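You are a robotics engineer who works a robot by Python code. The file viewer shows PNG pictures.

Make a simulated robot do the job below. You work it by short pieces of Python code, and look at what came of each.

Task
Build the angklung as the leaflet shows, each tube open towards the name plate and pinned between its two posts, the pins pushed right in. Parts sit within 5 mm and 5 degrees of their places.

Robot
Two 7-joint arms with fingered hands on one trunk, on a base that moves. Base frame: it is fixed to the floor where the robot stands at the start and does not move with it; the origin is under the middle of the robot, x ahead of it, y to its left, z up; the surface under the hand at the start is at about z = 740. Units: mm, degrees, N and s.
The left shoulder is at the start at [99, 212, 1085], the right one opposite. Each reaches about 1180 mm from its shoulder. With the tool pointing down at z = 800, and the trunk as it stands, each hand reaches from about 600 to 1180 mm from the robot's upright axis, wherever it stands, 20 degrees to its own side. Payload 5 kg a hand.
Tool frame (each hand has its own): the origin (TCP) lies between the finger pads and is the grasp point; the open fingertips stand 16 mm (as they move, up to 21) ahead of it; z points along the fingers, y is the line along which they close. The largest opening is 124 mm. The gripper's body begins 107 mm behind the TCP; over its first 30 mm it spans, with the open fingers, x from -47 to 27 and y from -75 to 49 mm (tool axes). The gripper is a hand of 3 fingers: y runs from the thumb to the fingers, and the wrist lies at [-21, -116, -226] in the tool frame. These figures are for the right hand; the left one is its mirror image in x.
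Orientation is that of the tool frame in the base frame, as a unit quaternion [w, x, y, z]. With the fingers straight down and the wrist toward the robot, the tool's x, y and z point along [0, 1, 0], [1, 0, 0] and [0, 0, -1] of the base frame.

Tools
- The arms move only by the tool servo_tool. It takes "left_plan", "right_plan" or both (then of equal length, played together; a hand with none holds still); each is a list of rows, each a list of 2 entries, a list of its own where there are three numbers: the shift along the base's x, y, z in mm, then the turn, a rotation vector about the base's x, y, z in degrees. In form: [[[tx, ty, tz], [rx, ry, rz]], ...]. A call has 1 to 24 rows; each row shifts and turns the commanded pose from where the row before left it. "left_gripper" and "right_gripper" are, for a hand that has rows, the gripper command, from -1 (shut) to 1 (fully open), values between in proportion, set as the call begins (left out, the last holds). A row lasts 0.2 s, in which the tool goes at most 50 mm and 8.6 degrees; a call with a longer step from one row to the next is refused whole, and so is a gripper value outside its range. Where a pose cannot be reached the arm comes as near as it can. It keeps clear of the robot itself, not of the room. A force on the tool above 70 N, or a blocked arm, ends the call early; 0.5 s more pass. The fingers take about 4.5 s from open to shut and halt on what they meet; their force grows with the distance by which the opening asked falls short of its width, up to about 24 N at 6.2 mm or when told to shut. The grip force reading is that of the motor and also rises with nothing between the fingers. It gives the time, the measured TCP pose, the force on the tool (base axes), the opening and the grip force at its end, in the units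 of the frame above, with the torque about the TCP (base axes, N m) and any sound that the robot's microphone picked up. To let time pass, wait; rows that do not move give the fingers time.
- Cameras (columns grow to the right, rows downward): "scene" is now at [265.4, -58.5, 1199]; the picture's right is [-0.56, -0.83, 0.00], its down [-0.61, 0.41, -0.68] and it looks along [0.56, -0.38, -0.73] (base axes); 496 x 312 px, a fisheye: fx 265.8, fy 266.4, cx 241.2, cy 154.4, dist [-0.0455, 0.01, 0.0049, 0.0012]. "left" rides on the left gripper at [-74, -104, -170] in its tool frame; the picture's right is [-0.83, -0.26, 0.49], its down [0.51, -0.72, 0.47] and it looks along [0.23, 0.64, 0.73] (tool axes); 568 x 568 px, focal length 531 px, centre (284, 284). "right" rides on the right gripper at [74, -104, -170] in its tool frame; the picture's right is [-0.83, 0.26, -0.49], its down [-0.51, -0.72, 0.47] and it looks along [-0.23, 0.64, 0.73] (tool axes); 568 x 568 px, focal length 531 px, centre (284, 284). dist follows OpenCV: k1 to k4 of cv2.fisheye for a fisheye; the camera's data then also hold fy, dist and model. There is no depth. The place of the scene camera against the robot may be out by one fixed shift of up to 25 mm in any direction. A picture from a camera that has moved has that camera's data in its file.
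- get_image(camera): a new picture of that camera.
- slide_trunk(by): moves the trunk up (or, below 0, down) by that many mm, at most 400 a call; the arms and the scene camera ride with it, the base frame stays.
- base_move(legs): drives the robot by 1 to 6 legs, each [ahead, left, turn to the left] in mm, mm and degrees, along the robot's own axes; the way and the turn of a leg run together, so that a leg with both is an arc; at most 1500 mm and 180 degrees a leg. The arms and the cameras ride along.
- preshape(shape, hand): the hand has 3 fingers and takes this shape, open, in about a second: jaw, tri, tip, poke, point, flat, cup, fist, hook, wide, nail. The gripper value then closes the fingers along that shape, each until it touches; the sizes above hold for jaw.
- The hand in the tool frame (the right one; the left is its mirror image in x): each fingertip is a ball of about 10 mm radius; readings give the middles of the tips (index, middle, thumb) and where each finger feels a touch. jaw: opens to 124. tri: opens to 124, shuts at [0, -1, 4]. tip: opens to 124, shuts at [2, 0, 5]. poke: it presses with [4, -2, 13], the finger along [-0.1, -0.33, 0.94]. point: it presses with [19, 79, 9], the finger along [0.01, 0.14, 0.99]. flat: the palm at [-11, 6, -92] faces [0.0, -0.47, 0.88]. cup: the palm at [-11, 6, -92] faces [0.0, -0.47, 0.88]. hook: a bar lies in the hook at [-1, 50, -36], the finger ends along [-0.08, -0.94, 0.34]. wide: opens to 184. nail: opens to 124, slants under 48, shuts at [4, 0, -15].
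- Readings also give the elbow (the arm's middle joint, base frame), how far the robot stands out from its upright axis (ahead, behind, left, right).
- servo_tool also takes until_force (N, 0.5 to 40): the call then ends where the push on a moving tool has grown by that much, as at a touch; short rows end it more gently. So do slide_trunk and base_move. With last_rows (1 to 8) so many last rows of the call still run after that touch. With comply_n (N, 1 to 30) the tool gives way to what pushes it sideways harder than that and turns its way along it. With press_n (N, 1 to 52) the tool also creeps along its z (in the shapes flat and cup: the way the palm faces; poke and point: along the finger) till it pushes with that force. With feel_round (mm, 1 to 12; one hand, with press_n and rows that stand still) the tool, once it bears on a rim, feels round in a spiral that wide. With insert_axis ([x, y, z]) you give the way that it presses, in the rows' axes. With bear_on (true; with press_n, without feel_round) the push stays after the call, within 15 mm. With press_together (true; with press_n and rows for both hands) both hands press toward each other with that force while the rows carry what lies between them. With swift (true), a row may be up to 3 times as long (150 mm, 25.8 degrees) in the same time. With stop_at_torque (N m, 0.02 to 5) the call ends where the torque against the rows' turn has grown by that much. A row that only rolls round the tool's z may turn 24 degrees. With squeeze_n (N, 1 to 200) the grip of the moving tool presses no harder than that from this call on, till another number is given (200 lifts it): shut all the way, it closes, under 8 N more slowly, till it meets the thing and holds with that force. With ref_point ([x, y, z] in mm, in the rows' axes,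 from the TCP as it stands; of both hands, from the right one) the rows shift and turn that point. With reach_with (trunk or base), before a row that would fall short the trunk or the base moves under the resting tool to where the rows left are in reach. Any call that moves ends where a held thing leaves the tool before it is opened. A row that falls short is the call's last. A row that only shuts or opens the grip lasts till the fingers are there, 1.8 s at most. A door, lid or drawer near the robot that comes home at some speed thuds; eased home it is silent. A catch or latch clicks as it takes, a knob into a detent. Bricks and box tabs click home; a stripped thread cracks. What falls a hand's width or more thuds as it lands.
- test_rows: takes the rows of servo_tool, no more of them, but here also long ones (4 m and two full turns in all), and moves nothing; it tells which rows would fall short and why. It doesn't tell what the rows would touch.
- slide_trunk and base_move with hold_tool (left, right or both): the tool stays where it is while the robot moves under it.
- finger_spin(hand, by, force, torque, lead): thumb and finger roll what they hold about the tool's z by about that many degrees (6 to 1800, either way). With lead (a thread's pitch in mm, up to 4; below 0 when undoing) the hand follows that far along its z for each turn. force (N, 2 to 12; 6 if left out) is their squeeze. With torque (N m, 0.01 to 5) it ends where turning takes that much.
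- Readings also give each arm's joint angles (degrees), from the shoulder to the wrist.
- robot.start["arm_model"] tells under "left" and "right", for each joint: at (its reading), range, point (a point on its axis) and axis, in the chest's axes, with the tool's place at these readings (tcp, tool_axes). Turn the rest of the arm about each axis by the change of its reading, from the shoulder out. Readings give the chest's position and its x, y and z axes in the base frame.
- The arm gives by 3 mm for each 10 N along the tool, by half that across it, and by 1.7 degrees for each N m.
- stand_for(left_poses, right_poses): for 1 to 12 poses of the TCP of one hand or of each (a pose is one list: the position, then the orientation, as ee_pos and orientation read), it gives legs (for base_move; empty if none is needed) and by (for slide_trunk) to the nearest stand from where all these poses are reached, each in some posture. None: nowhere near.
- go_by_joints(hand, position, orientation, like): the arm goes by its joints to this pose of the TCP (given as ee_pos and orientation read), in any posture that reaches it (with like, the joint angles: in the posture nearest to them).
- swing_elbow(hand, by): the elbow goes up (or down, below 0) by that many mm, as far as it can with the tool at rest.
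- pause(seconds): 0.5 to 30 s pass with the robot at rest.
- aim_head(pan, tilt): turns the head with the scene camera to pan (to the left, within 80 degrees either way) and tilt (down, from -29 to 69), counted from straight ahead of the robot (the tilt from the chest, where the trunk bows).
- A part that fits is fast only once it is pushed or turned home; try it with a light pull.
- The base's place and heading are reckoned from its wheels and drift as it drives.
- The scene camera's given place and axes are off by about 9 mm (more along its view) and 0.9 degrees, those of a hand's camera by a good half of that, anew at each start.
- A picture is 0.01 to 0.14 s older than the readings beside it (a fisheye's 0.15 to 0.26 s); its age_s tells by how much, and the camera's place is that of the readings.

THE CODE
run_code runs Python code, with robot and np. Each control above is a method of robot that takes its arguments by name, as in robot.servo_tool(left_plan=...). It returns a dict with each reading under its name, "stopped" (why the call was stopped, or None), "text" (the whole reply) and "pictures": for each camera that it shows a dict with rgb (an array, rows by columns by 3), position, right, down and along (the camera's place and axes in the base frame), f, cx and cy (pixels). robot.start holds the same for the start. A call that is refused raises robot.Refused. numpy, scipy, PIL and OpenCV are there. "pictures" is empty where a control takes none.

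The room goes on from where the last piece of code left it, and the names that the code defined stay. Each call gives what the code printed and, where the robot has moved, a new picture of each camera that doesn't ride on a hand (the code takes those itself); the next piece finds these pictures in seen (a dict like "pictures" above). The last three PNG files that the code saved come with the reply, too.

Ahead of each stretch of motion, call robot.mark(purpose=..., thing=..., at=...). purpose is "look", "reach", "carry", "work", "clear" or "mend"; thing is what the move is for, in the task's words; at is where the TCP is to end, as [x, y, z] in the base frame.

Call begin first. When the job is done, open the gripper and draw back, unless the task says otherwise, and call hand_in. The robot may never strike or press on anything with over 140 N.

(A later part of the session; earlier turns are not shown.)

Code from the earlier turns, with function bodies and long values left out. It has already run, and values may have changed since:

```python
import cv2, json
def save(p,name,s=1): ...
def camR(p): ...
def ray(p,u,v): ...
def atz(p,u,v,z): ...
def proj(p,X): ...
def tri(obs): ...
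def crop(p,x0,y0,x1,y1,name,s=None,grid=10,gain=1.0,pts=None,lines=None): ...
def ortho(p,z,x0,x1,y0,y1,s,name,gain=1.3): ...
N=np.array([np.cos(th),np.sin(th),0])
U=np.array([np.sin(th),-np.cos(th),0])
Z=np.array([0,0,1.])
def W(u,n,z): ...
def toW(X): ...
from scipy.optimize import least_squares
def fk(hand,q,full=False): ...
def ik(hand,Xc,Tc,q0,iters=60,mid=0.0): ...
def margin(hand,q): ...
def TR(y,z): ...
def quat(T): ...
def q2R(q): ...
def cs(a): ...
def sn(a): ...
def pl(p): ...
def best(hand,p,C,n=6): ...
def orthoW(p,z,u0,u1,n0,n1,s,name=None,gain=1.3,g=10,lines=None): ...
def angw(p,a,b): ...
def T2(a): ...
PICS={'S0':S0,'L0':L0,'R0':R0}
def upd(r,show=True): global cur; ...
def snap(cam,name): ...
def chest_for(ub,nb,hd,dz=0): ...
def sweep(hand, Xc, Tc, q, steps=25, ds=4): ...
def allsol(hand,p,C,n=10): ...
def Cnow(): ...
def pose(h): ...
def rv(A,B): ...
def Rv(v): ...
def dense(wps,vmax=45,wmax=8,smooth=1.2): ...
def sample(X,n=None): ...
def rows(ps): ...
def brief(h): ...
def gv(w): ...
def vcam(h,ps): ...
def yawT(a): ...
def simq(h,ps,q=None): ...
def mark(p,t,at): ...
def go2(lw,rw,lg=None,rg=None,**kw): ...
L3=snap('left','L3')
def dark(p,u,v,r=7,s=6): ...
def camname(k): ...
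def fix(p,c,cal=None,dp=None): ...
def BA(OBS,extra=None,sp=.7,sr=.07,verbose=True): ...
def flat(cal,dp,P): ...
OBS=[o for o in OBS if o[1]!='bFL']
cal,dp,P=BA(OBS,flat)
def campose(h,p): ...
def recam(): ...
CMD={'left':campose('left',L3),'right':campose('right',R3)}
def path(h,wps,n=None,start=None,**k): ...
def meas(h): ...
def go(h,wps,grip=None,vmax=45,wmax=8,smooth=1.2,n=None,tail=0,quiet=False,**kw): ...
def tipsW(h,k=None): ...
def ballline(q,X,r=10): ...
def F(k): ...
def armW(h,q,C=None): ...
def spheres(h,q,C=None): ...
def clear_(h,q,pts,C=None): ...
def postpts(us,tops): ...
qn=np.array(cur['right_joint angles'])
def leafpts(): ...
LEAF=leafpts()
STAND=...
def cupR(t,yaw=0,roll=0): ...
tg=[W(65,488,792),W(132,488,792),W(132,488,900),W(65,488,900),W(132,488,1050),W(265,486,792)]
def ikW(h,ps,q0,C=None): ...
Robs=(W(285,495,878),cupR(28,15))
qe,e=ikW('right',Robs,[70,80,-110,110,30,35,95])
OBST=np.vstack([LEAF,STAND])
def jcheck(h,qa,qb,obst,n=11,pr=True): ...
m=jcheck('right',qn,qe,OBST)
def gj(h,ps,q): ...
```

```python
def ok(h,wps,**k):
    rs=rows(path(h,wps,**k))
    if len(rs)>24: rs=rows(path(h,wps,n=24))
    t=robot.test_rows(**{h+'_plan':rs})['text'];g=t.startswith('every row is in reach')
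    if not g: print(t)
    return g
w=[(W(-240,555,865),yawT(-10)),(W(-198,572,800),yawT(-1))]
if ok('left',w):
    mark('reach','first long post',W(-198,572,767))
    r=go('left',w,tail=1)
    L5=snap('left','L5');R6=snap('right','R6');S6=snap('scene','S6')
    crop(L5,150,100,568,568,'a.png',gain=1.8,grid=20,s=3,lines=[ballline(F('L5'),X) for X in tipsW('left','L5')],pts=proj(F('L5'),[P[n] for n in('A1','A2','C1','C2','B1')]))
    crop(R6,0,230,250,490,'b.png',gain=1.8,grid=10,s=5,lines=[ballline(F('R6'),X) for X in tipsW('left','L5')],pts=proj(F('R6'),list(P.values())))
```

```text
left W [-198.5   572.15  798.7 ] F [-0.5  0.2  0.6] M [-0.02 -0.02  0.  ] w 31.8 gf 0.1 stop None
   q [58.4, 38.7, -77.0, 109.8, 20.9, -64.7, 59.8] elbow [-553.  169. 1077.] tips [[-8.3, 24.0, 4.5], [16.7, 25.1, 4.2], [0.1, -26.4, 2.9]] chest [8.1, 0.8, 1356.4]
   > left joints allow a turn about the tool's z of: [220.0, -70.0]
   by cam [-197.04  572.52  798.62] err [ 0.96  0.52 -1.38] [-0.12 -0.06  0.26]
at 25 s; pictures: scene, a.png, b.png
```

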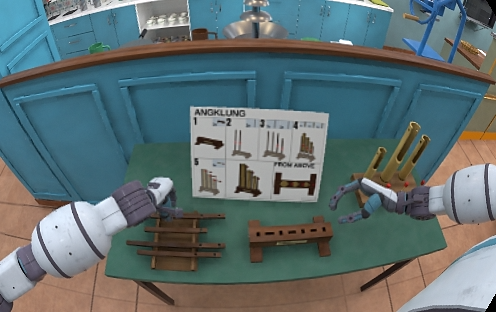

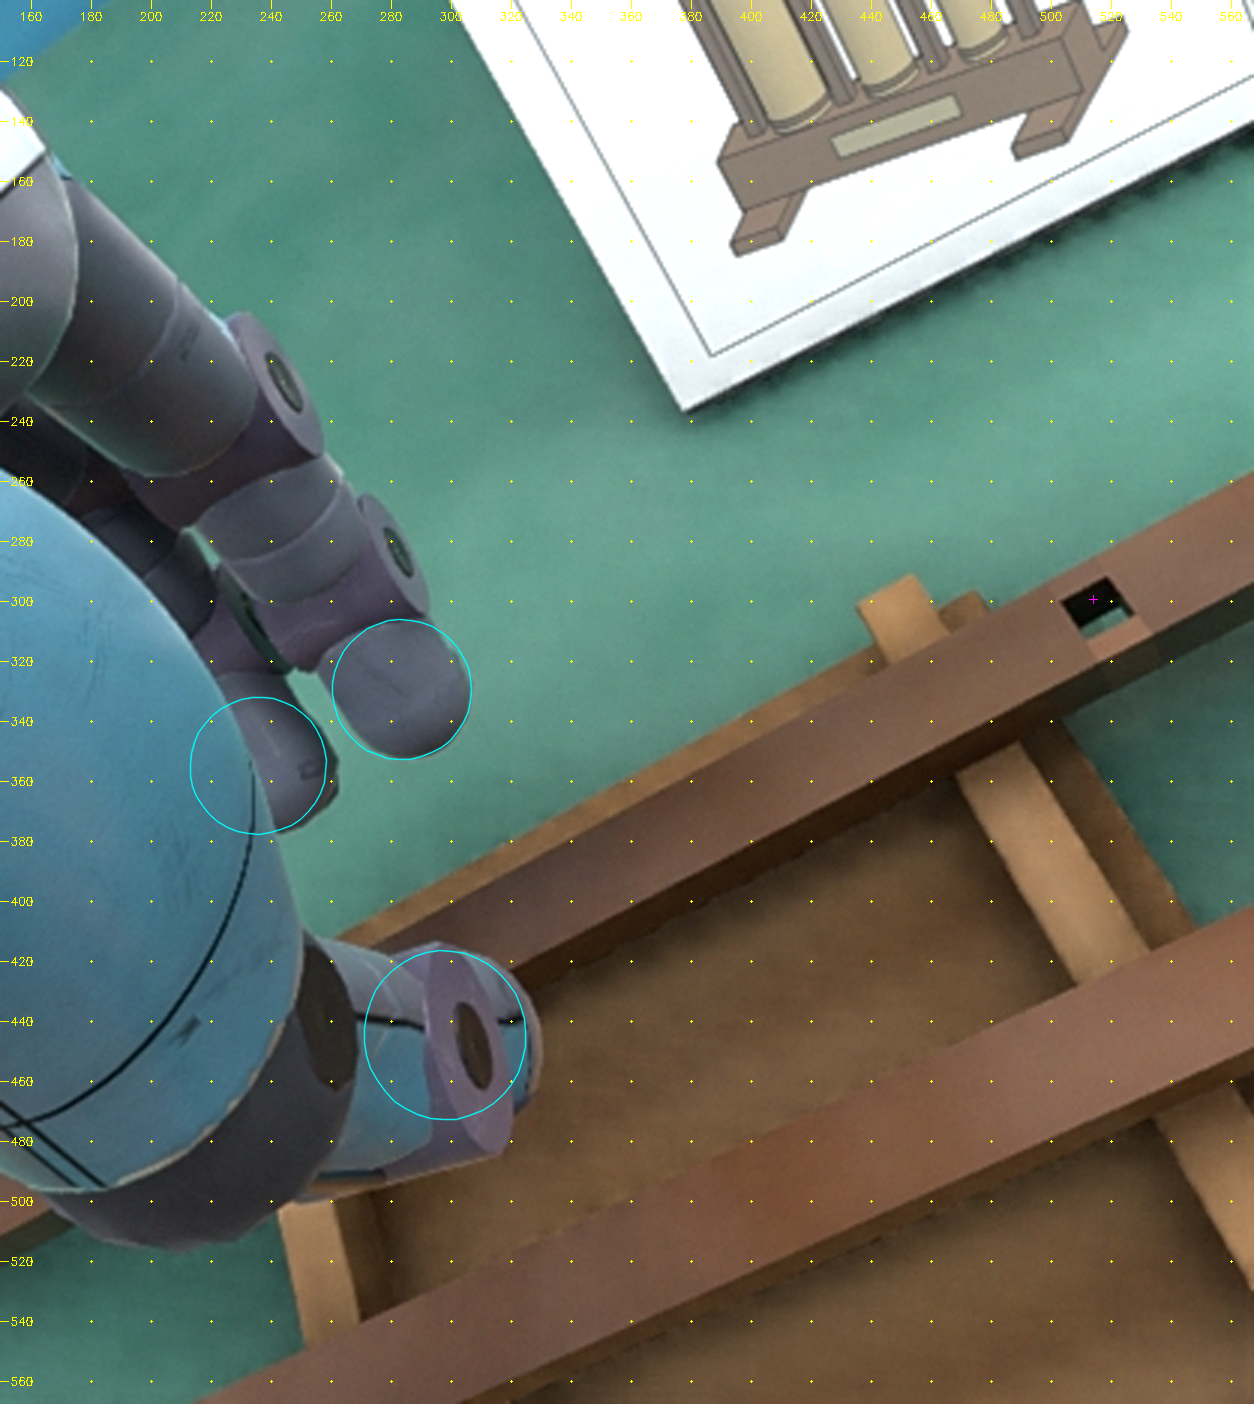

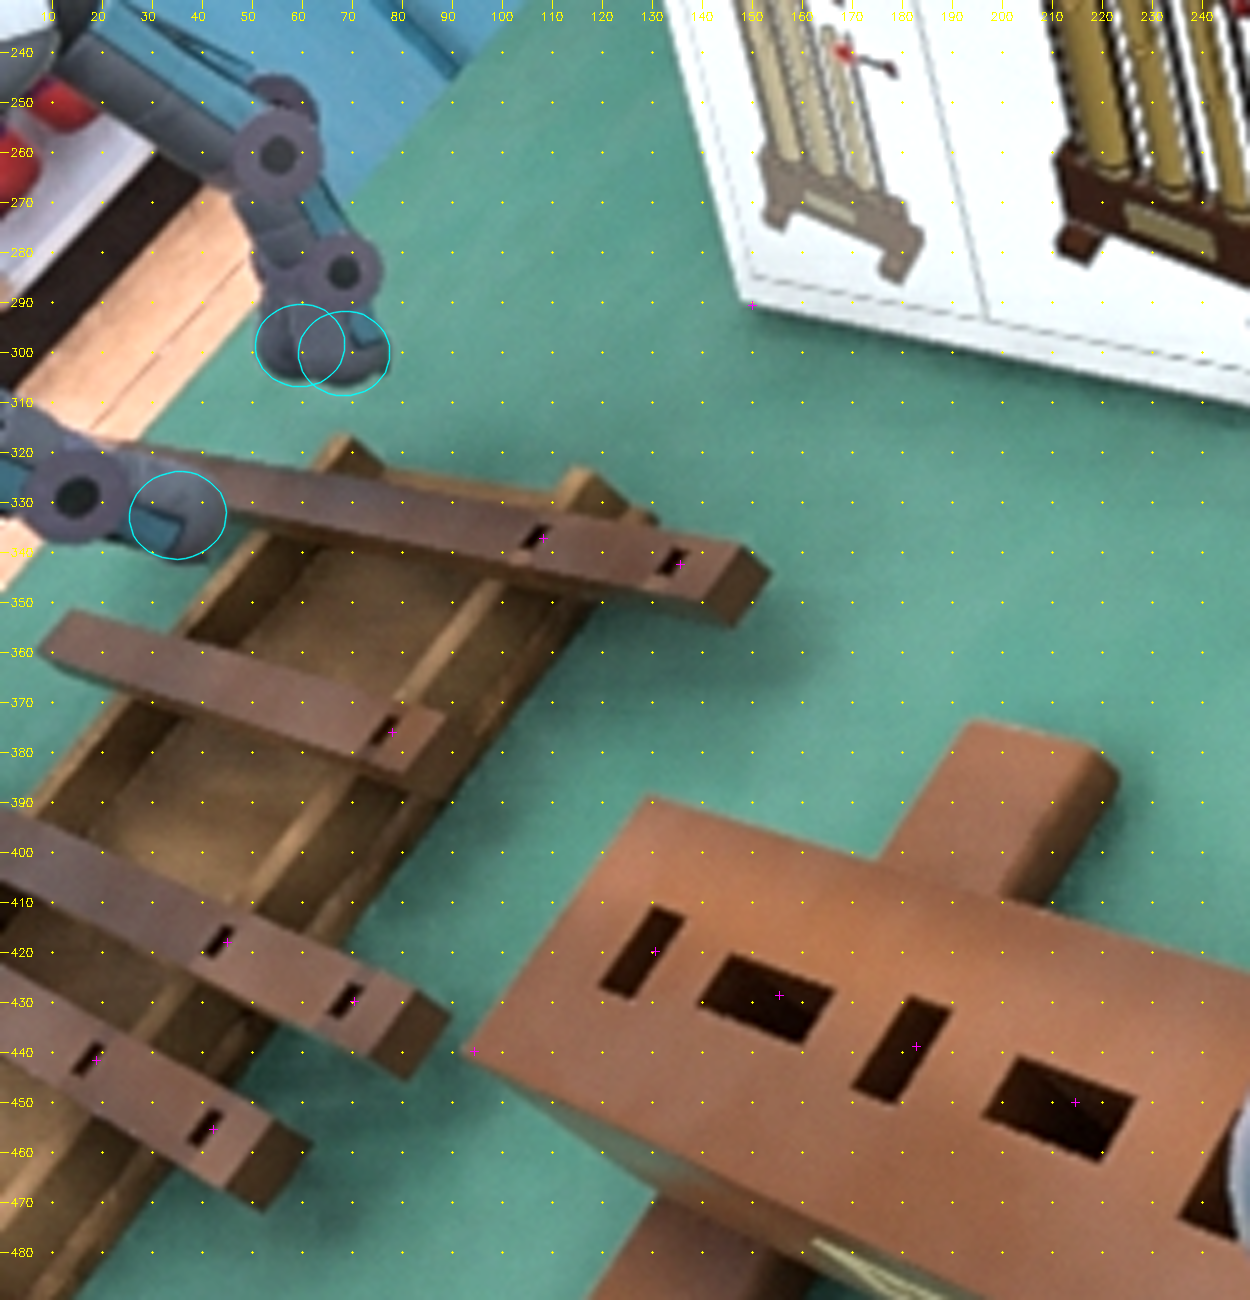

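```python
s2={'R6':dict(A1=(134,342),A2=(106.8,337),B1=(76.5,375.7),C1=(68.7,429.5),C2=(43.5,417.8),D1=(40.5,455),D2=(17.2,441.3),h1=(128,420),s1=(152.6,429.2),h2=(179.8,439.7),s2=(211.5,451.3))}
for k,d in s2.items():
    for nme,(u,v) in d.items():
        a,b,ar=dark(PICS[k],u,v,22 if nme[0] in'hs' else 7)
        if np.hypot(a-u,b-v)>1: print('!',k,nme,a,b);a,b=u,v
        OBS.append((k,nme,a,b,.25))
for k,d in {'R6':dict(bNL=(91.7,439.3),lfBL=(148,290)),'R4':dict(D1=(180.3,456.9),C1=(156,511.3),C2=(246.2,510.2)),'L5':dict(A2=(515.6,302.7),lfBL=(377.3,237.3))}.items():
    for nme,(u,v) in d.items(): OBS.append((k,nme,u,v,1. if nme[0]=='l' else .4))
TIPOBS=[('R4','right','R4',0,290,342.5),('R4','right','R4',1,334,368),('R2','right','R2',0,298.5,314.5),('L5','left','L5',0,284,330.5),('L5','left','L5',1,240,356),('L2','left','L2',0,275.5,303.5),
('R6','left','L5',0,68.7,298.3),('R6','left','L5',2,35.7,332.7),('R6','left','L5',1,59.3,297)]
def ext(cal,dp,P):
    r=flat(cal,dp,P)
    for k,h,kk,i,u,v in TIPOBS:
        q=fix(PICS[k],camname(k),cal,dp[k] if k!=kk and k in dp else None)
        r.append((proj(q,tipsW(h,kk)[i])[0]-[u,v])/(3. if k==kk else 1.2))
    return r
recam()
cal,dp,P=BA(OBS,ext,sp=.6,sr=.06);CAL=cal;DP=dp
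def F(k): return fix(PICS[k],camname(k),dp=DP.get(k))
X,e=tri([(F('R6'),15,329),(F('L5'),308,449)]);p,T=campose('left',L5);print('thumb joint',T.T@(X-p),e)
X,e=tri([(F('R6'),68.3,284),(F('L5'),283,284)]);print('index dip',T.T@(X-p),e)
X,e=tri([(F('R6'),55,260.7),(F('L5'),245,227)]);print('index pip',T.T@(X-p),e)
```

```text
left 6 [ -73.73 -103.15 -170.67] [0.75 0.74 0.64]
right 7 [  73.38 -104.2  -170.71] [1.31 0.62 0.8 ]
cost 53.1647565499147 dof 171
scene [ 1.65 -1.72 -0.34 -0.59  0.83  0.42] [4.07 4.94 6.08 0.18 0.15 0.09]
left [-1.3   2.75 -5.11 -0.25 -0.03  0.02] [0.95 0.96 1.11 0.15 0.14 0.13]
right [-1.65 -2.96 -2.25 -0.26  0.34  0.72] [0.61 0.58 0.95 0.07 0.08 0.09]
shift [  4.67 -12.1    7.  ] [3.98 4.08 6.77]
L0 [-0.14  0.03 -0.13  0.    0.01  0.  ] rms 0.22
L2 [-0.29  0.2  -0.02  0.01  0.02 -0.01] rms 0.42
L3 [-0.18 -0.24  0.01 -0.02  0.   -0.01] rms 0.08
L5 [ 0.38 -0.02  0.18 -0.   -0.01  0.01] rms 0.21
R0 [ 0.29  0.2   0.41  0.02 -0.03  0.  ] rms 0.36
R1 [-0.16 -0.07 -0.13 -0.01  0.01  0.  ] rms 0.38
R2 [-0.48 -0.13  0.12  0.02 -0.   -0.02] rms 0.17
R3 [ 0.25  0.49 -0.19  0.01  0.    0.  ] rms 0.31
R4 [-0.14  0.09  0.18  0.01  0.01  0.  ] rms 0.11
R6 [-0.02 -0.14 -0.26 -0.04  0.03  0.03] rms 0.16
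S0 [ 0.02  0.16 -0.04  0.02  0.01 -0.  ] rms 0.22
S1 [-0.02 -0.15  0.13 -0.02 -0.    0.  ] rms 0.21
S3 [ 0.   -0.03 -0.07  0.01  0.   -0.01] rms 0.19
A1 [-46.86 568.64 767.87] [0.5 0.5 0.7]
A2 [-101.97  569.73  767.86] [0.5 0.5 0.7]
B1 [-102.67  519.67  767.86] [0.5 0.5 0.7]
C1 [-48.3  468.8  767.87] [0.4 0.5 0.7]
C2 [-103.59  469.75  767.86] [0.5 0.5 0.7]
D1 [-62.24 439.51 767.87] [0.5 0.6 0.7]
D2 [-117.49  440.44  767.86] [0.5 0.6 0.7]
bFR [289.93 508.24 794.38] [0.6 0.7 0.8]
bNL [ 39.2  464.21 794.4 ] [0.5 0.6 0.8]
bNR [289.38 460.52 794.38] [0.6 0.6 0.8]
h1 [ 65.53 487.18 794.39] [0.5 0.6 0.8]
h2 [131.75 486.18 794.4 ] [0.5 0.5 0.8]
h3 [197.87 485.48 794.39] [0.5 0.5 0.8]
h4 [263.98 484.56 794.4 ] [0.5 0.6 0.8]
lfBL [-137.27  656.    744.79] [0.9 0.7 1.1]
lfKR [301.79 801.29 742.3 ] [2.6 0.8 3.3]
lfTL [-120.7   808.24 1003.31] [1.5 0.9 1.4]
lfTR [ 297.68  761.69 1002.24] [1.6 0.8 1.6]
s1 [ 98.96 486.78 794.37] [0.5 0.5 0.8]
s2 [164.98 485.92 794.36] [0.5 0.5 0.8]
s3 [231.04 485.   794.38] [0.5 0.6 0.8]
stFL [438.71 701.29 770.77] [1.6 1.  3.8]
thumb joint [-11.64 -38.83 -20.07] [0.01 0.01]
index dip [-19.61  34.82 -11.29] [0.15 0.15]
index pip [-22.71  43.37 -41.57] [0.11 0.11]
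at 25 s; pictures: none, as the robot has not moved
```

```python
def edge_meas(q,img,segs,rng_=3,step=3,thr=3,valid=None):
    out=[];im=img.astype(np.float32);off=np.arange(-rng_-1,rng_+1.01,.25)
    for si,(A,B) in enumerate(segs):
        if A is None: continue
        if min((A-q['position'])@q['along'],(B-q['position'])@q['along'])<20: continue
        a,b=proj(q,[A,B]);L=np.linalg.norm(b-a)
        if L<4: continue
        n=max(1,int((L-3)/step));ts=np.linspace(1.8/L,1-1.8/L,n+1)
        c=proj(q,A+np.outer(ts,B-A));c2=proj(q,A+np.outer(ts+1e-3,B-A));d=c2-c;d/=np.linalg.norm(d,axis=1)[:,None];nn=np.stack([-d[:,1],d[:,0]],1)
        prof=0
        for sh in(-1,0,1):
            pts=c[:,None,:]+off[None,:,None]*nn[:,None,:]+sh*d[:,None,:]*.7
            prof=prof+cv2.remap(im,pts[...,0].astype(np.float32),pts[...,1].astype(np.float32),cv2.INTER_CUBIC)/3
        g=np.linalg.norm(prof[:,6:]-prof[:,:-6],axis=2)/1.5;o=off[3:-3]
        for j,t in enumerate(ts):
            if not(4<c[j,0]<img.shape[1]-4 and 4<c[j,1]<img.shape[0]-4):continue
            if valid is not None and not valid[int(c[j,1]),int(c[j,0])]:continue
            i=g[j].argmax()
            if 0<i<len(o)-1 and g[j,i]>thr:
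                dd=(g[j,i-1]-g[j,i+1])/(2*(g[j,i-1]-2*g[j,i]+g[j,i+1]))
                out.append((si,t,*(c[j]+nn[j]*(o[i]+dd*.25)),*nn[j]))
    return np.array(out).reshape(-1,6)
def boxsegs(q,c,R,hd,sil=False,only=None):
    v=R.T@(q['position']-c);S=[]
    for ax in range(3):
        o1,o2=[i for i in range(3) if i!=ax]
        for s1 in(-1,1):
            for s2 in(-1,1):
                f1=s1*v[o1]>hd[o1];f2=s2*v[o2]>hd[o2];e=np.zeros(3);e[o1]=s1*hd[o1];e[o2]=s2*hd[o2];d=np.zeros(3);d[ax]=hd[ax]
                vis=((f1!=f2) if sil else (f1 or f2)) and (only is None or ax in only)
                S.append((c+R@(e-d),c+R@(e+d)) if vis else (None,None))
    return S
def rect(c,a,b): 
    k=[c-a-b,c+a-b,c+a+b,c-a+b];return [(k[i],k[(i+1)%4]) for i in range(4)]
def efit(model,x0,sig,keys,valid={},rngs=(4,2.5,2),cams=None,step=3,thr=3,wt={}):
    x=np.array(x0,float);cams=cams or {k:F(k) for k in keys}
    for rg_ in rngs:
        M={k:edge_meas(cams[k],PICS[k]['rgb'],model(x,cams[k],k),rg_,step,thr,valid.get(k)) for k in keys}
        def res(x,split=False):
            r=[]
            for k in keys:
                m=M[k]
                if len(m)==0: r.append(np.zeros(0));continue
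                S=model(x,cams[k],k);z3=np.zeros(3)
                g=np.array([S[int(i)][0] is not None for i in m[:,0]])
                A=np.array([s[0] if s[0] is not None else z3 for s in S])[m[:,0].astype(int)];B=np.array([s[1] if s[0] is not None else z3 for s in S])[m[:,0].astype(int)]
                r.append(g*((proj(cams[k],A+(B-A)*m[:,1:2])-m[:,2:4])*m[:,4:6]).sum(1)*(1 if split else wt.get(k,1)/.4))
            return r if split else np.concatenate(r+[(x-x0)/np.array(sig)])
        s=least_squares(res,x,loss='cauchy',f_scale=1.5 if rg_<3 else 4);x=s.x
    print({k:(len(r),round(float(np.median(abs(r))),2) if len(r) else None) for k,r in zip(keys,res(x,True))})
    return x,np.sqrt(np.diag(np.linalg.pinv(s.jac.T@s.jac)))
def seglines(q,S): return [proj(q,A+np.outer(np.linspace(0,1,6),B-A)) for A,B in S if A is not None]
def frame(yaw): return Rv(Z*yaw)@np.stack([U,N,Z],1)
def basem(x,q,k):
    u,n,z,yaw,pitch,hu,hn,sn_,l1,l2,l3,L,Wd=x;R=frame(yaw);c=W(u,n,z);S=[]
    for i in range(4):S+=rect(c+R[:,0]*pitch*(i-1.5),R[:,0]*hu/2,R[:,1]*hn/2)
    for i,l in enumerate((l1,l2,l3)):S+=rect(c+R[:,0]*pitch*(i-1),R[:,0]*l/2,R[:,1]*sn_/2)
    return S+rect(c,R[:,0]*L/2,R[:,1]*Wd/2)
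def poly(pts,shape=(568,568),inv=True):
    m=np.zeros(shape,np.uint8);cv2.fillPoly(m,[np.array(pts,np.int32)],1);return m==0 if inv else m>0
HR=poly([(568,130),(470,118),(410,140),(325,210),(258,335),(270,372),(310,395),(335,400),(335,420),(260,420),(238,460),(255,512),(370,550),(568,530)]);HL=HR[:,::-1]
xb,sd=efit(basem,[164.8,485.9,794.4,-.76,66.15,10,15,9,28,24,20,250,48],[2,2,.05,1,1,2,2,2,4,4,4,3,3],['R2','R3','R6'],{k:HR for k in('R2','R3','R6')});print(xb,sd)
def postm(x,q,k,nh=2):
    u,n,z,yaw,L,w,t,hs,d1,d2=x;R=frame(yaw);top=W(u,n,z-t/2);S=boxsegs(q,top-R[:,0]*L/2,R,[L/2,w/2,t/2])
    for d in(d1,d2)[:nh]:S+=rect(top-R[:,0]*d+Z*t/2,R[:,0]*hs/2,R[:,1]*hs/2)
    return S
V={k:(HR if k[0]=='R' else HL) for k in PICS if k[0]!='S'}
PO={}
for nm,L in(('A',306),('B',196),('C',306),('D',251)):
    h=toW(P[nm+'1'])
    PO[nm],sd=efit(lambda x,q,k:postm(x,q,k,1 if nm=='B' else 2),[h[0]+17,h[1]-.3,767.87,-1,L,14,9,6.5,17,72],[3,2,.05,1,8,2,2,2,3,3],['R2','R4','R5','L2','L3','L5'],V,rngs=(6,3,2));print(nm,PO[nm],sd)
crop(L3,220,30,520,420,'a.png',gain=1.8,grid=0,s=3,lines=sum([seglines(F('L3'),postm(PO[n],F('L3'),0)) for n in PO],[]))
```

```text
{'R2': (383, 0.14), 'R3': (200, 0.14), 'R6': (264, 0.12)}
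[164.6  485.95 794.39  -0.78  66.17  10.22  14.27   8.84  27.35  23.72  20.21 250.08  47.7 ] [0.04 0.02 0.04 0.01 0.03 0.07 0.08 0.05 0.14 0.21 0.21 0.09 0.03]
{'R2': (168, 0.39), 'R4': (0, None), 'R5': (137, 0.59), 'L2': (336, 0.25), 'L3': (226, 0.16), 'L5': (305, 0.21)}
A [-28.9  568.56 767.88  -0.97 310.78  14.08   9.95   6.82  18.07  73.12] [0.18 0.04 0.04 0.01 0.22 0.03 0.06 0.08 0.33 0.19]
{'R2': (116, 0.56), 'R4': (0, None), 'R5': (92, 0.55), 'L2': (166, 0.31), 'L3': (225, 0.15), 'L5': (283, 0.12)}
B [-85.01 519.89 767.26  -1.   201.25  14.15   0.08   6.55  17.83  72.  ] [0.24 0.03 0.09 0.01 0.27 0.02 0.07 0.37 0.47 3.  ]
{'R2': (159, 0.34), 'R4': (154, 0.15), 'R5': (87, 0.61), 'L2': (97, 0.12), 'L3': (362, 0.15), 'L5': (0, None)}
C [-30.45 468.49 767.74  -1.05 309.91  14.22  -0.02   6.79  18.05  73.12] [0.06 0.02 0.06 0.01 0.1  0.03 0.1  0.09 0.11 0.11]
{'R2': (157, 0.3), 'R4': (101, 0.16), 'R5': (48, 0.74), 'L2': (3, 0.32), 'L3': (282, 0.15), 'L5': (0, None)}
D [-44.4  439.24 767.83  -1.05 251.42  14.28   0.01   6.84  18.05  73.2 ] [0.07 0.03 0.05 0.01 8.01 0.04 0.13 0.12 0.13 0.25]
at 25 s; pictures: a.png
```

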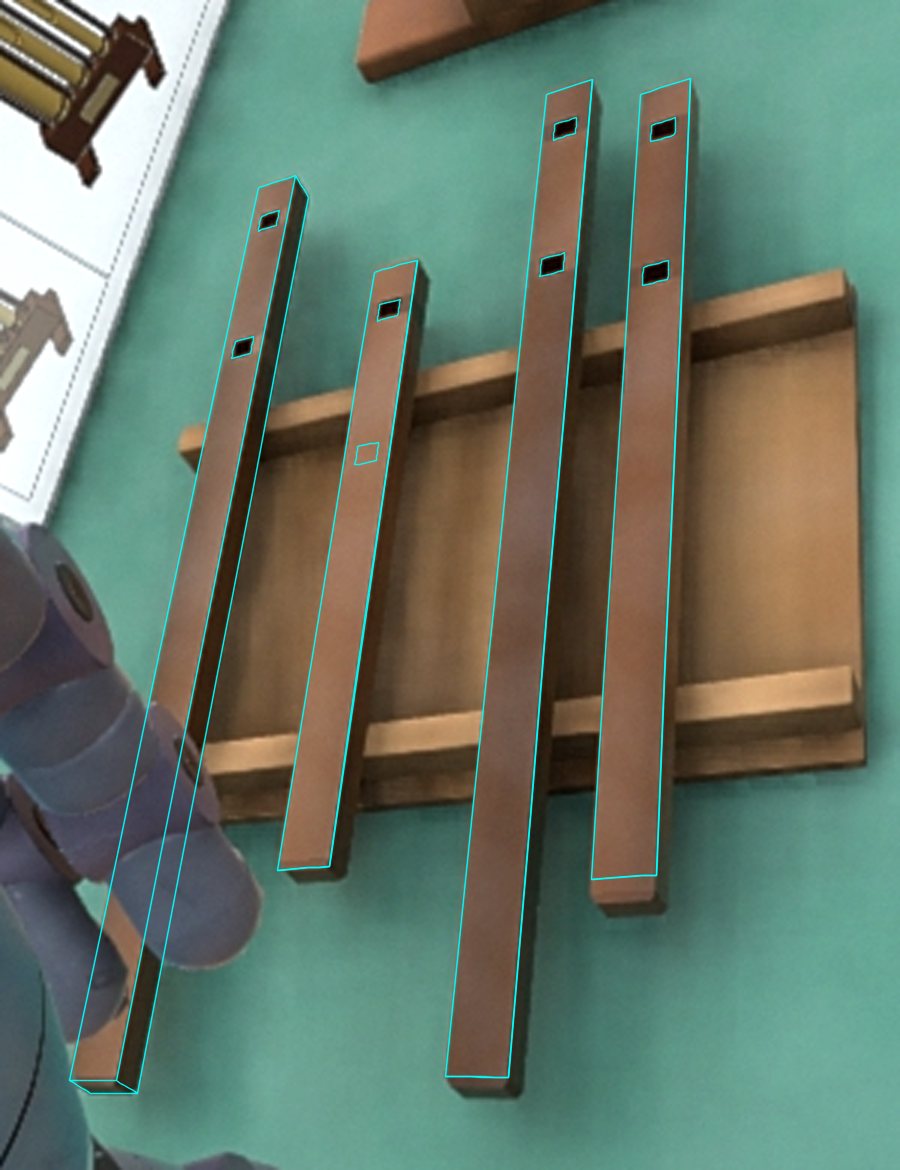

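```python
def avgpose(h):
    a=pose(h);b=meas(h);return (a[0]+b[0])/2,Rv(rv(a[1],b[1])/2)@a[1]
def grip(h,w,**kw):
    r=upd(robot.servo_tool(**{h+'_plan':[[[0,0,0],[0,0,0]]],h+'_gripper':gv(w)},**kw),False);brief(h);return r
r=go('left',[(W(-198,571.2,768),yawT(-1.1))],grip=gv(23),vmax=14)
print(toW(avgpose('left')[0]))
if not r['stopped'] and abs(avgpose('left')[0][2]-767)<1.5:
    r=grip('left',0)
L6=snap('left','L6');R7=snap('right','R7')
crop(L6,150,200,568,568,'a.png',gain=1.8,grid=0,s=3,lines=seglines(F('L6'),postm(PO['A'],F('L6'),0)))
crop(R7,0,260,170,400,'b.png',gain=1.8,grid=0,s=7,lines=seglines(F('R6'),postm(PO['A'],F('R6'),0)))
```

```text
left W [-197.01  570.6   767.8 ] F [ 1.2  0.2 -0.4] M [-0.01  0.04  0.  ] w 24.8 gf 0.1 stop None
   q [56.2, 37.9, -77.3, 107.3, 18.3, -62.3, 60.1] elbow [-540.  161. 1063.] tips [[-7.9, 18.3, 3.7], [15.6, 19.9, 4.3], [-1.3, -19.2, 2.3]] chest [8.1, 0.8, 1356.4]
   > left joints allow a turn about the tool's z of: [220.0, -80.0]
   by cam [-196.09  570.74  766.6 ] err [ 1.91 -0.46 -1.4 ] [-0.2  -0.04  0.24]
[-196.55  570.67  767.2 ]
left W [-196.86  570.44  767.7 ] F [ 0.6 -0.2  0.8] M [ 0.01 -0.04 -0.04] w 12.5 gf 23.9 stop None
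   q [56.2, 37.9, -77.4, 107.3, 18.3, -62.3, 60.1] elbow [-540.  161. 1063.] tips [[-9.2, 14.2, 4.8], [14.4, 9.6, 4.9], [-1.3, -16.7, 3.4]] chest [8.2, 0.7, 1356.4]
   > left_mean force: [-0.14, 0.03, 0.16]
   > left_touch: [[-9.8, 8.8, 2.6], [14.5, 3.3, 3.8], [-0.2, -9.0, 2.3]]
   > right_mean force: [0.01, -0.01, -0.2]
   > left joints allow a turn about the tool's z of: [220.0, -80.0]
at 27 s; pictures: scene, a.png, b.png
```

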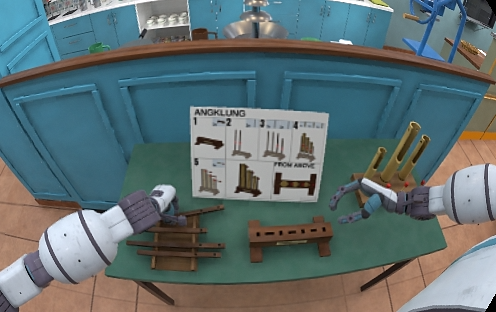

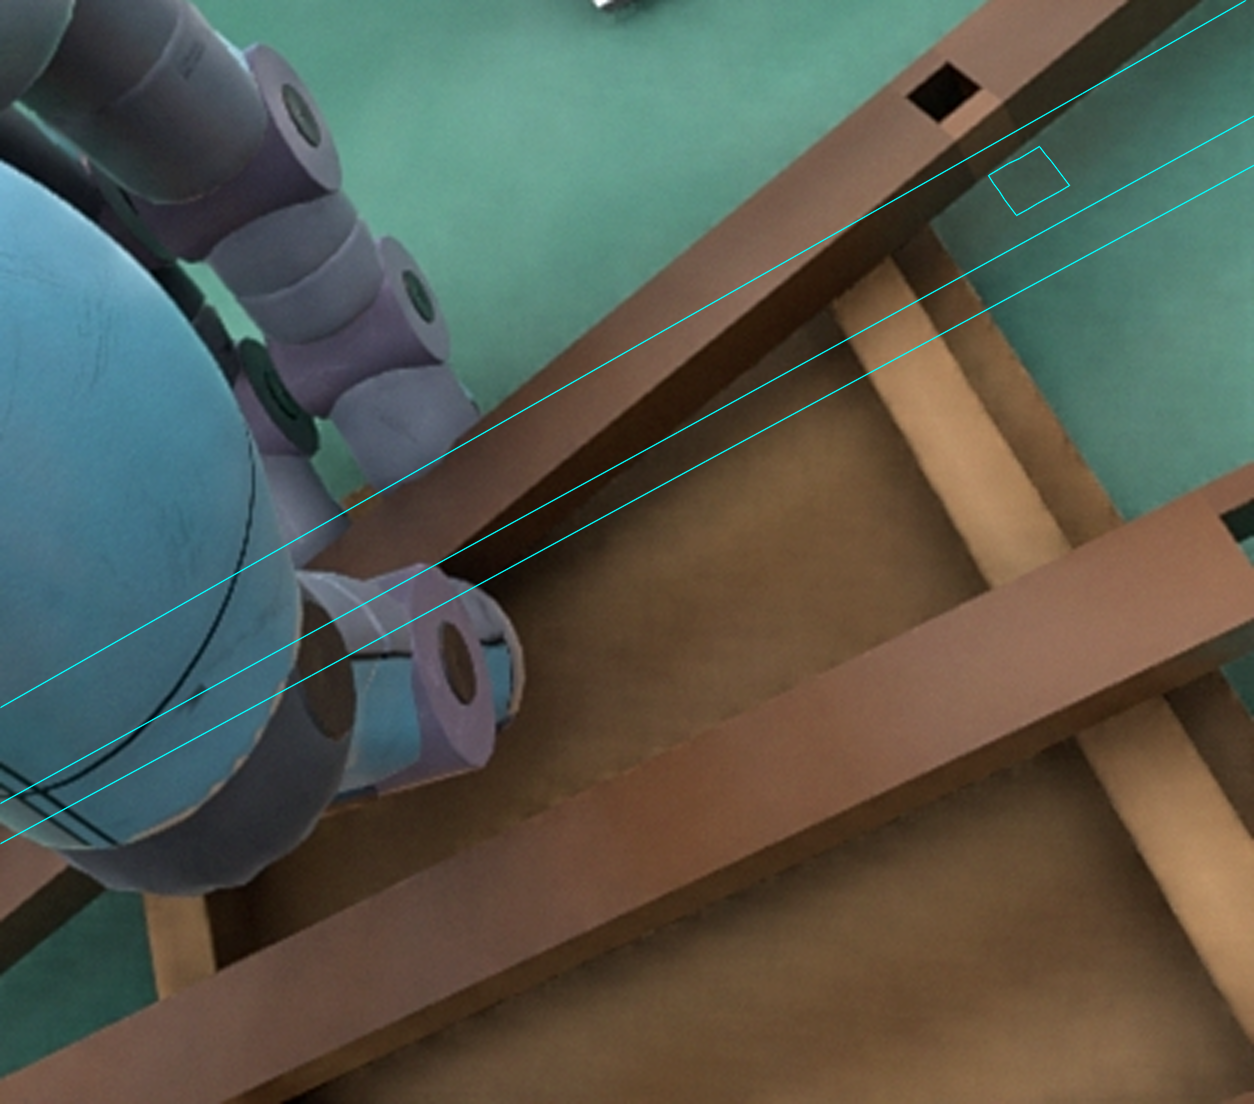

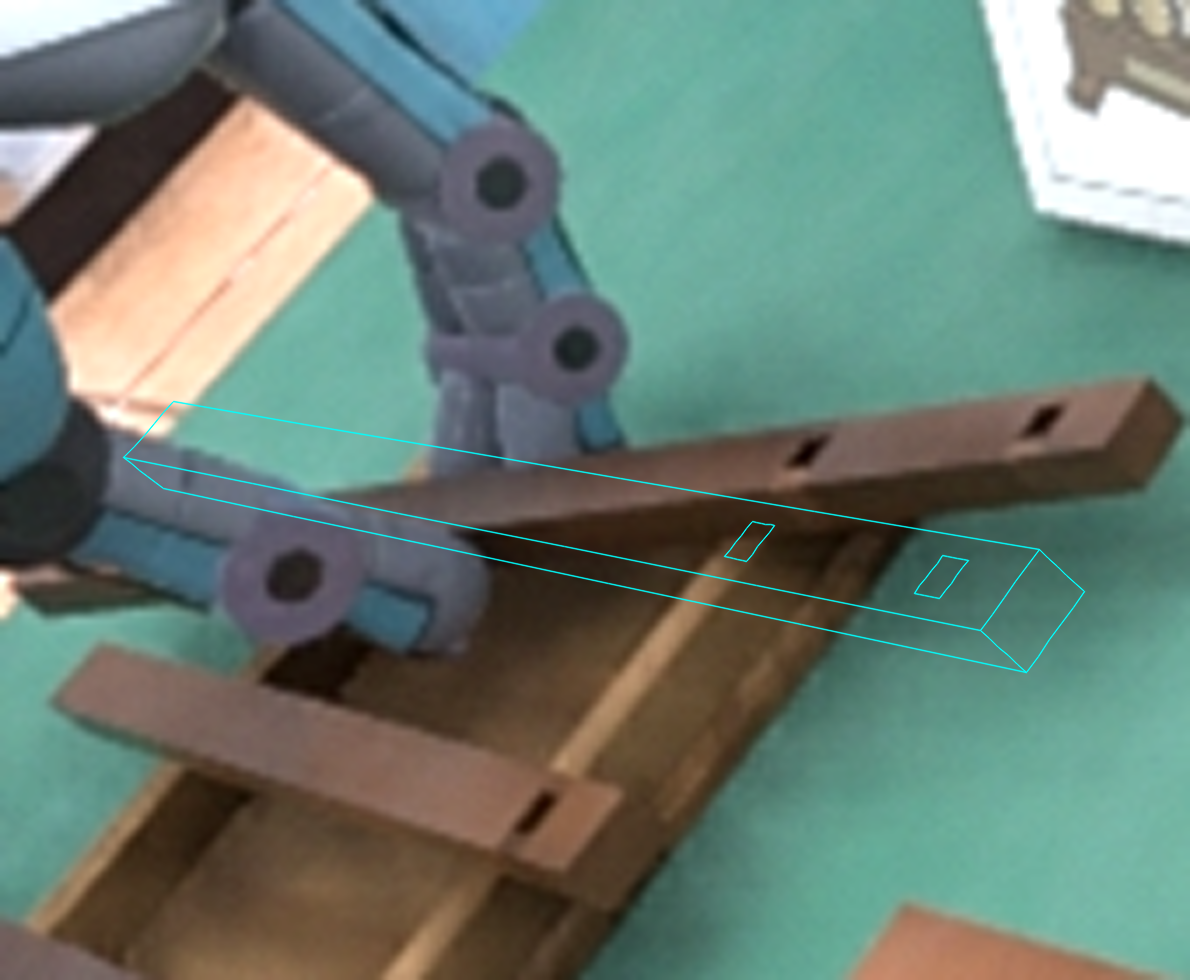

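```python
def post6(c,R,L,q,nh=2,sil=False):
    S=boxsegs(q,c,R,[L/2,7,5],sil=sil);s=np.sign((q['position']-c)@R[:,2])
    for d in(18,73)[:nh]:S+=rect(c+R[:,0]*(L/2-d)+R[:,2]*5*s,R[:,0]*3.45,R[:,1]*3.45)
    return S
def fitpost(c0,R0_,L,keys,valid,nh=2,rngs=(6,3,2),sig=(5,5,5,5,5,5),**k):
    m=lambda x,q,kk:post6(c0+x[:3],Rv(x[3:])@R0_,L,q,nh if kk[0]!='S' else 0,sil=kk[0]=='S')
    x,sd=efit(m,np.zeros(6),sig,keys,valid,rngs=rngs,**k);return c0+x[:3],Rv(x[3:])@R0_,sd
h1=atz(F('R7'),149.3,319.7,768);h2=atz(F('L6'),464,230.3,768);d=toW(h1-h2);yw=np.degrees(np.arctan2(d[1],d[0]));print(toW(h1),toW(h2),yw)
Rp=frame(11.5);cp=h2-Z*5-Rp[:,0]*(155.5-73)
HLc=poly([(0,130),(100,115),(160,140),(250,210),(315,345),(330,420),(315,460),(220,505),(0,500)])
vR=poly([(75,280),(180,280),(180,350),(75,350)],inv=False)
DP['R7']=DP['R6'];DP['R5']=DP['R6']
cp,Rp,sd=fitpost(cp,Rp,311,['L6','R7'],{'L6':HLc,'R7':vR})
p,T=campose('left',L6);G=(T.T@(cp-p),T.T@Rp);print(toW(cp),toW(rv(frame(0),Rp)),G,sd)
def show(k,box,name,S,gain=1.8,s=None,grid=0,**kw): crop(PICS[k],*box,name,gain=gain,grid=grid,s=s,lines=seglines(F(k),S) if S else None,**kw)
show('L6',(150,150,568,568),'a.png',post6(cp,Rp,311,F('L6')))
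BR=frame(xb[3]);BC=W(*xb[:3]);U_,N_=BR[:,0],BR[:,1]
def hole(i): return BC+U_*xb[4]*(i-2.5)
UP=np.stack([Z,N_,-U_],1)
def toolfor(c,R,G): T=R@G[1].T;return c-T@G[0],T
tgt=toolfor(hole(2)+Z*(155.5+25),UP,G);print(toW(tgt[0]),toW(tgt[1].T))
p0,T0=CMD['left']
w=[(p0+Z*50,T0),(W(-110,545,905),Rv(rv(T0,tgt[1])*.35)@T0),(tgt[0]+Z*25-U*60,Rv(rv(T0,tgt[1])*.85)@T0),tgt]
print(ok('left',w))
ps=path('left',w)
for (p,T),(q,e,el) in list(zip(ps,simq('left',ps)))[::2]:
    c=p+T@G[0];x=(T@G[1])[:,0];print(toW(c-155*x).round(),toW(c+155*x).round(),q.round(),round(e),el.round(),round(min(c_[2]-r_ for c_,r_ in spheres('left',q))))
```

```text
[-49.74 597.87 768.  ] [-103.69  587.28  768.  ] 11.112901110547826
{'L6': (420, 0.05), 'R7': (92, 0.25)}
[-184.67  572.23  761.91] [-3.12 -0.61 10.55] (array([-11.28,   1.81,   4.56]), array([[-0.98,  0.2 ,  0.02],
       [ 0.2 ,  0.98,  0.05],
       [-0.01,  0.05, -1.  ]])) [0.13 0.07 0.2  0.09 0.11 0.06]
[126.89 486.69 963.5 ] [[-0.01  0.2  -0.98]
 [-0.04  0.98  0.2 ]
 [ 1.    0.04 -0.01]]
True
[-339.  545.  763.] [-34. 601. 764.] [ 56.  38. -77. 107.  18. -62.  60.] 0 [-544.  161. 1065.] 829
[-333.  544.  811.] [-28. 598. 824.] [ 59.  40. -76. 112.  23. -65.  60.] 0 [-557.  163. 1082.] 882
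[-284.  535.  818.] [  8. 582. 911.] [ 56.  42. -71. 116.  29. -55.  63.] 0 [-571.  140. 1084.] 922
[-221.  525.  825.] [ 36. 563. 993.] [ 53.  44. -68. 119.  35. -44.  66.] 0 [-574.  119. 1076.] 952
[-135.  510.  826.] [  69.  538. 1057.] [ 47.  42. -65. 120.  35. -33.  70.] 0 [-558.  100. 1047.] 965
[-42. 495. 834.] [  94.  512. 1112.] [ 41.  38. -63. 120.  34. -22.  73.] 0 [-525.   83. 1007.] 937
[ 56. 484. 841.] [ 114.  490. 1145.] [ 35.  32. -63. 117.  34.  -9.  74.] 0 [-475.   71.  964.] 894
[132. 486. 820.] [ 132.  486. 1130.] [ 34.  26. -68. 108.  35.   5.  74.] 0 [-432.   83.  941.] 857
at 27 s; pictures: scene, a.png
```

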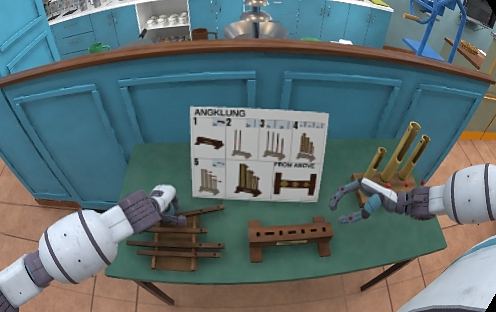

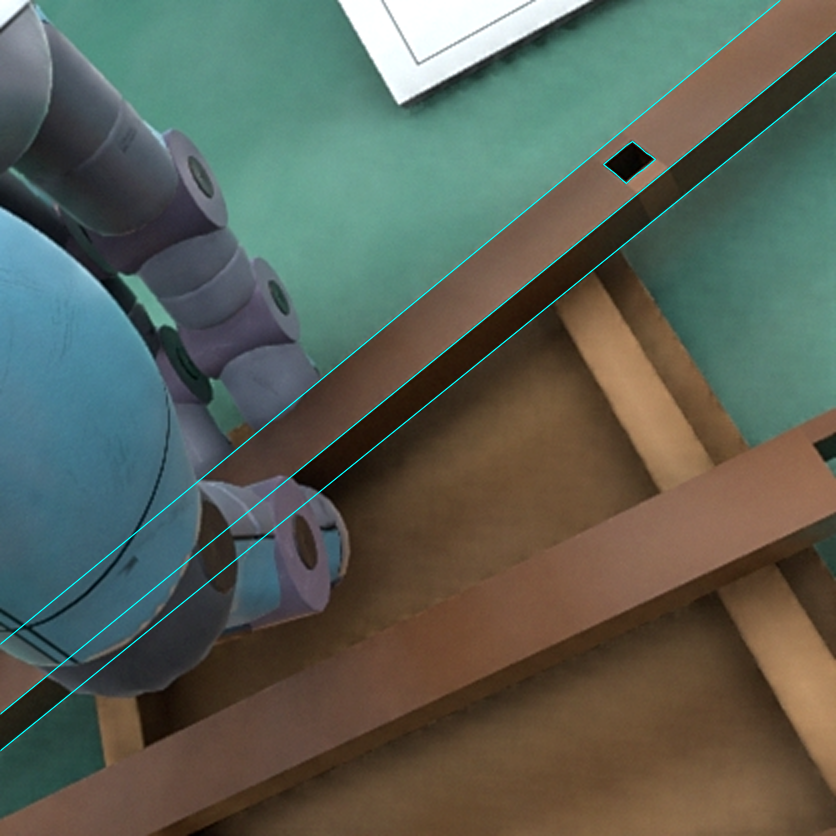

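```python
tgt=toolfor(hole(2)+Z*(155.5+14),UP,G);w[-1]=tgt
mark('carry','first long post',toolfor(hole(2)+Z*(155.5-30),UP,G)[0])
r=go('left',w,vmax=38,wmax=7,smooth=1.8,tail=1)
L7=snap('left','L7');R8=snap('right','R8');S7=snap('scene','S7');DP['R8']=DP['R6']
p,T=campose('left',L7);cp,Rp=p+T@G[0],T@G[1]
show('L7',(150,150,568,568),'a.png',post6(cp,Rp,311,F('L7')))
show('R8',(0,150,300,480),'b.png',post6(cp,Rp,311,F('R8'))+basem(xb,0,0),s=4)
print(R8['position']-R6['position'])
```

```text
left W [127.48 484.92 951.5 ] F [ 0.8 -1.1  0.1] M [0.   0.03 0.  ] w 11.3 gf 24.7 stop None
   q [34.2, 26.1, -68.5, 106.9, 34.1, 6.5, 75.4] elbow [-431.   86.  938.] tips [[-7.8, 14.1, 4.1], [14.4, 9.6, 4.9], [-1.3, -16.7, 3.4]] chest [8.4, 0.8, 1356.2]
   > left_touch: [[-9.9, 7.1, 2.6], [14.2, 2.8, 4.1], [0.9, -8.6, 2.7]]
   > left joints allow a turn about the tool's z of: [360.0, -160.0]
   by cam [128.19 483.51 952.76] err [ 1.3  -3.19  0.26] [-0.27 -0.1  -0.2 ]
[0.1 0.  0. ]
at 31 s; pictures: scene, a.png, b.png
```

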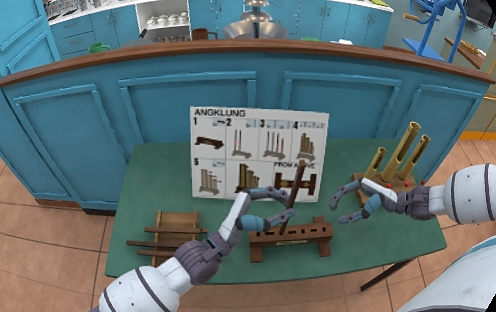

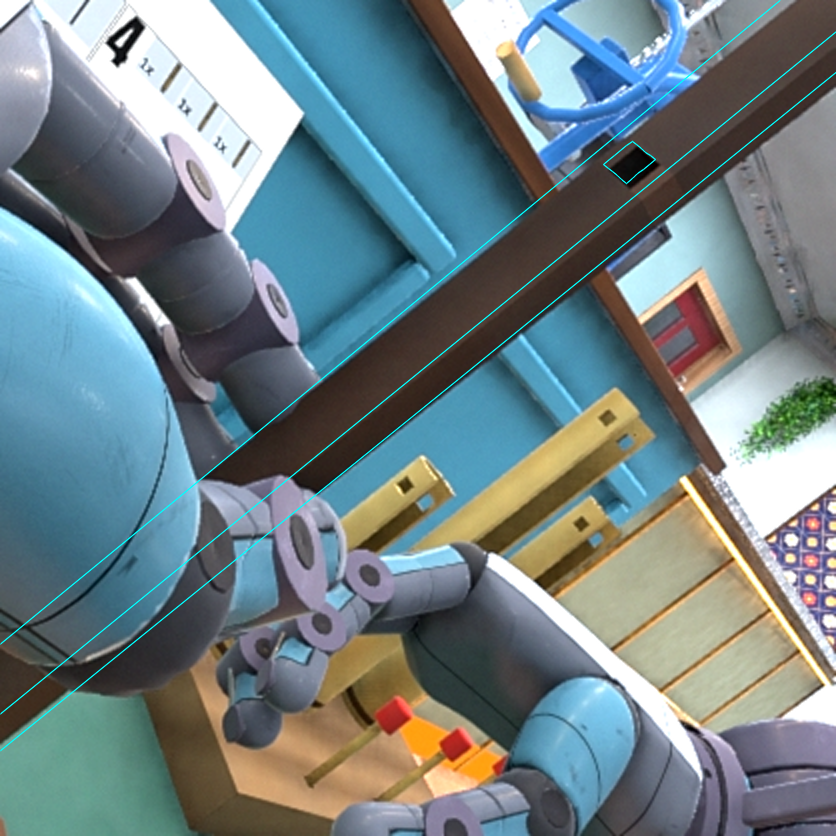

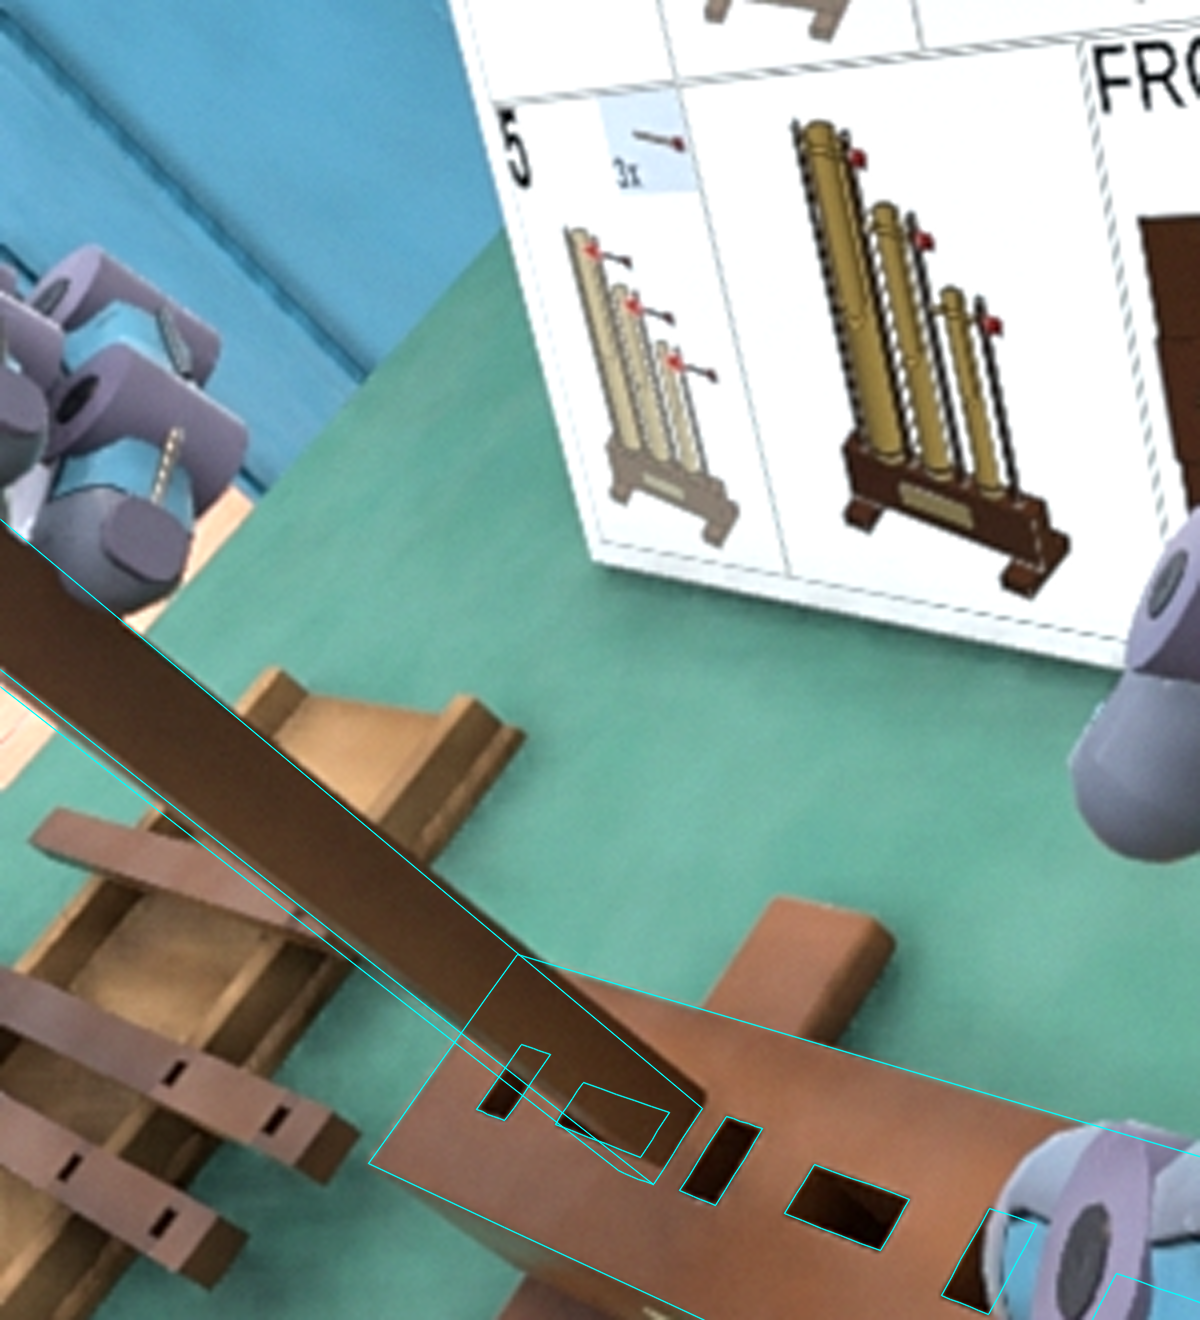

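```python
def align(k,segs,valid=None,sp=.7,sr=.08,rngs=(2.5,1.5),step=3):
    d=np.zeros(6);c=camname(k)
    for rg_ in rngs:
        m=edge_meas(fix(PICS[k],c,dp=d),PICS[k]['rgb'],segs,rg_,step,3,valid)
        X=np.array([segs[int(i)][0]+(segs[int(i)][1]-segs[int(i)][0])*t for i,t in m[:,:2]])
        f=lambda d:np.r_[((proj(fix(PICS[k],c,dp=d),X)-m[:,2:4])*m[:,4:6]).sum(1)/.5,d/np.array([sp]*3+[sr]*3)]
        s=least_squares(f,d,loss='cauchy');d=s.x
    DP[k]=d;print(k,'align',d,len(m),np.median(abs(s.fun[:-6]))*.5)
def fitobj(segf,c0,R0_,keys,valid,loose={},rngs=(6,3,2),sig=(5,5,5,3,3,3),**kw):
    lk=list(loose)
    def m(x,q,k):
        c=c0+x[:3];R=Rv(x[3:6])@R0_
        if k in loose:
            e=x[6+6*lk.index(k):12+6*lk.index(k)];E=Rv(e[3:]);c=q['position']+E@(c-q['position'])+e[:3];R=E@R
        return segf(c,R,q,k)
    sg=list(sig)+sum([[loose[k][0]]*3+[loose[k][1]]*3 for k in lk],[])
    x,sd=efit(m,np.zeros(len(sg)),sg,keys,valid,rngs=rngs,**kw);print('loose',x[6:],'sd',sd[:6])
    return c0+x[:3],Rv(x[3:6])@R0_
def postf(L,nh=2): return lambda c,R,q,k:post6(c+R[:,0]*L/2,R,L,q,nh if k[0]!='S' else 0,sil=True)
align('R8',basem(xb,0,0),HR);align('S7',basem(xb,0,0),rngs=(1.2,1),step=1.5,sp=1.5,sr=.15)
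HRs=HR&poly([(0,150),(70,150),(70,300),(25,305),(0,280)])
cb,Rb_=fitobj(postf(311),cp-Rp[:,0]*155.5+N*1.5+U*1,Rp,['L7','R8','S7'],{'L7':HLc,'R8':HRs},{'L7':(.7,.1),'S7':(.5,.02)},rngs=(3,2,1.5))
print('foot-hole',toW(cb-hole(2)),'tilt',toW(rv(UP,Rb_)))
show('R8',(110,380,220,470),'a.png',postf(311)(cb,Rb_,F('R8'),'R')+basem(xb,0,0),gain=2.2)
show('S7',(250,150,330,250),'b.png',postf(311)(cb,Rb_,F('S7'),'S')+basem(xb,0,0),s=10)
show('R8',(130,400,210,460),'c.png',None,gain=2.6)
```

```text
R8 align [-0.32 -0.38  0.53 -0.11 -0.01  0.04] 239 0.15089395738982922
S7 align [-0.11 -0.33 -0.68 -0.    0.02 -0.03] 136 0.14280104941452276
{'L7': (136, 0.34), 'R8': (207, 0.09), 'S7': (44, 0.18)}
loose [ 0.33  1.27  0.43 -0.08  0.82  0.05 -0.1  -0.2   0.05 -0.   -0.   -0.  ] sd [0.27 0.51 0.44 0.09 0.05 0.33]
foot-hole [ 0.46 -1.17 13.5 ] tilt [ 0.77 -0.36 -0.68]
at 31 s; pictures: a.png, b.png, c.png
```

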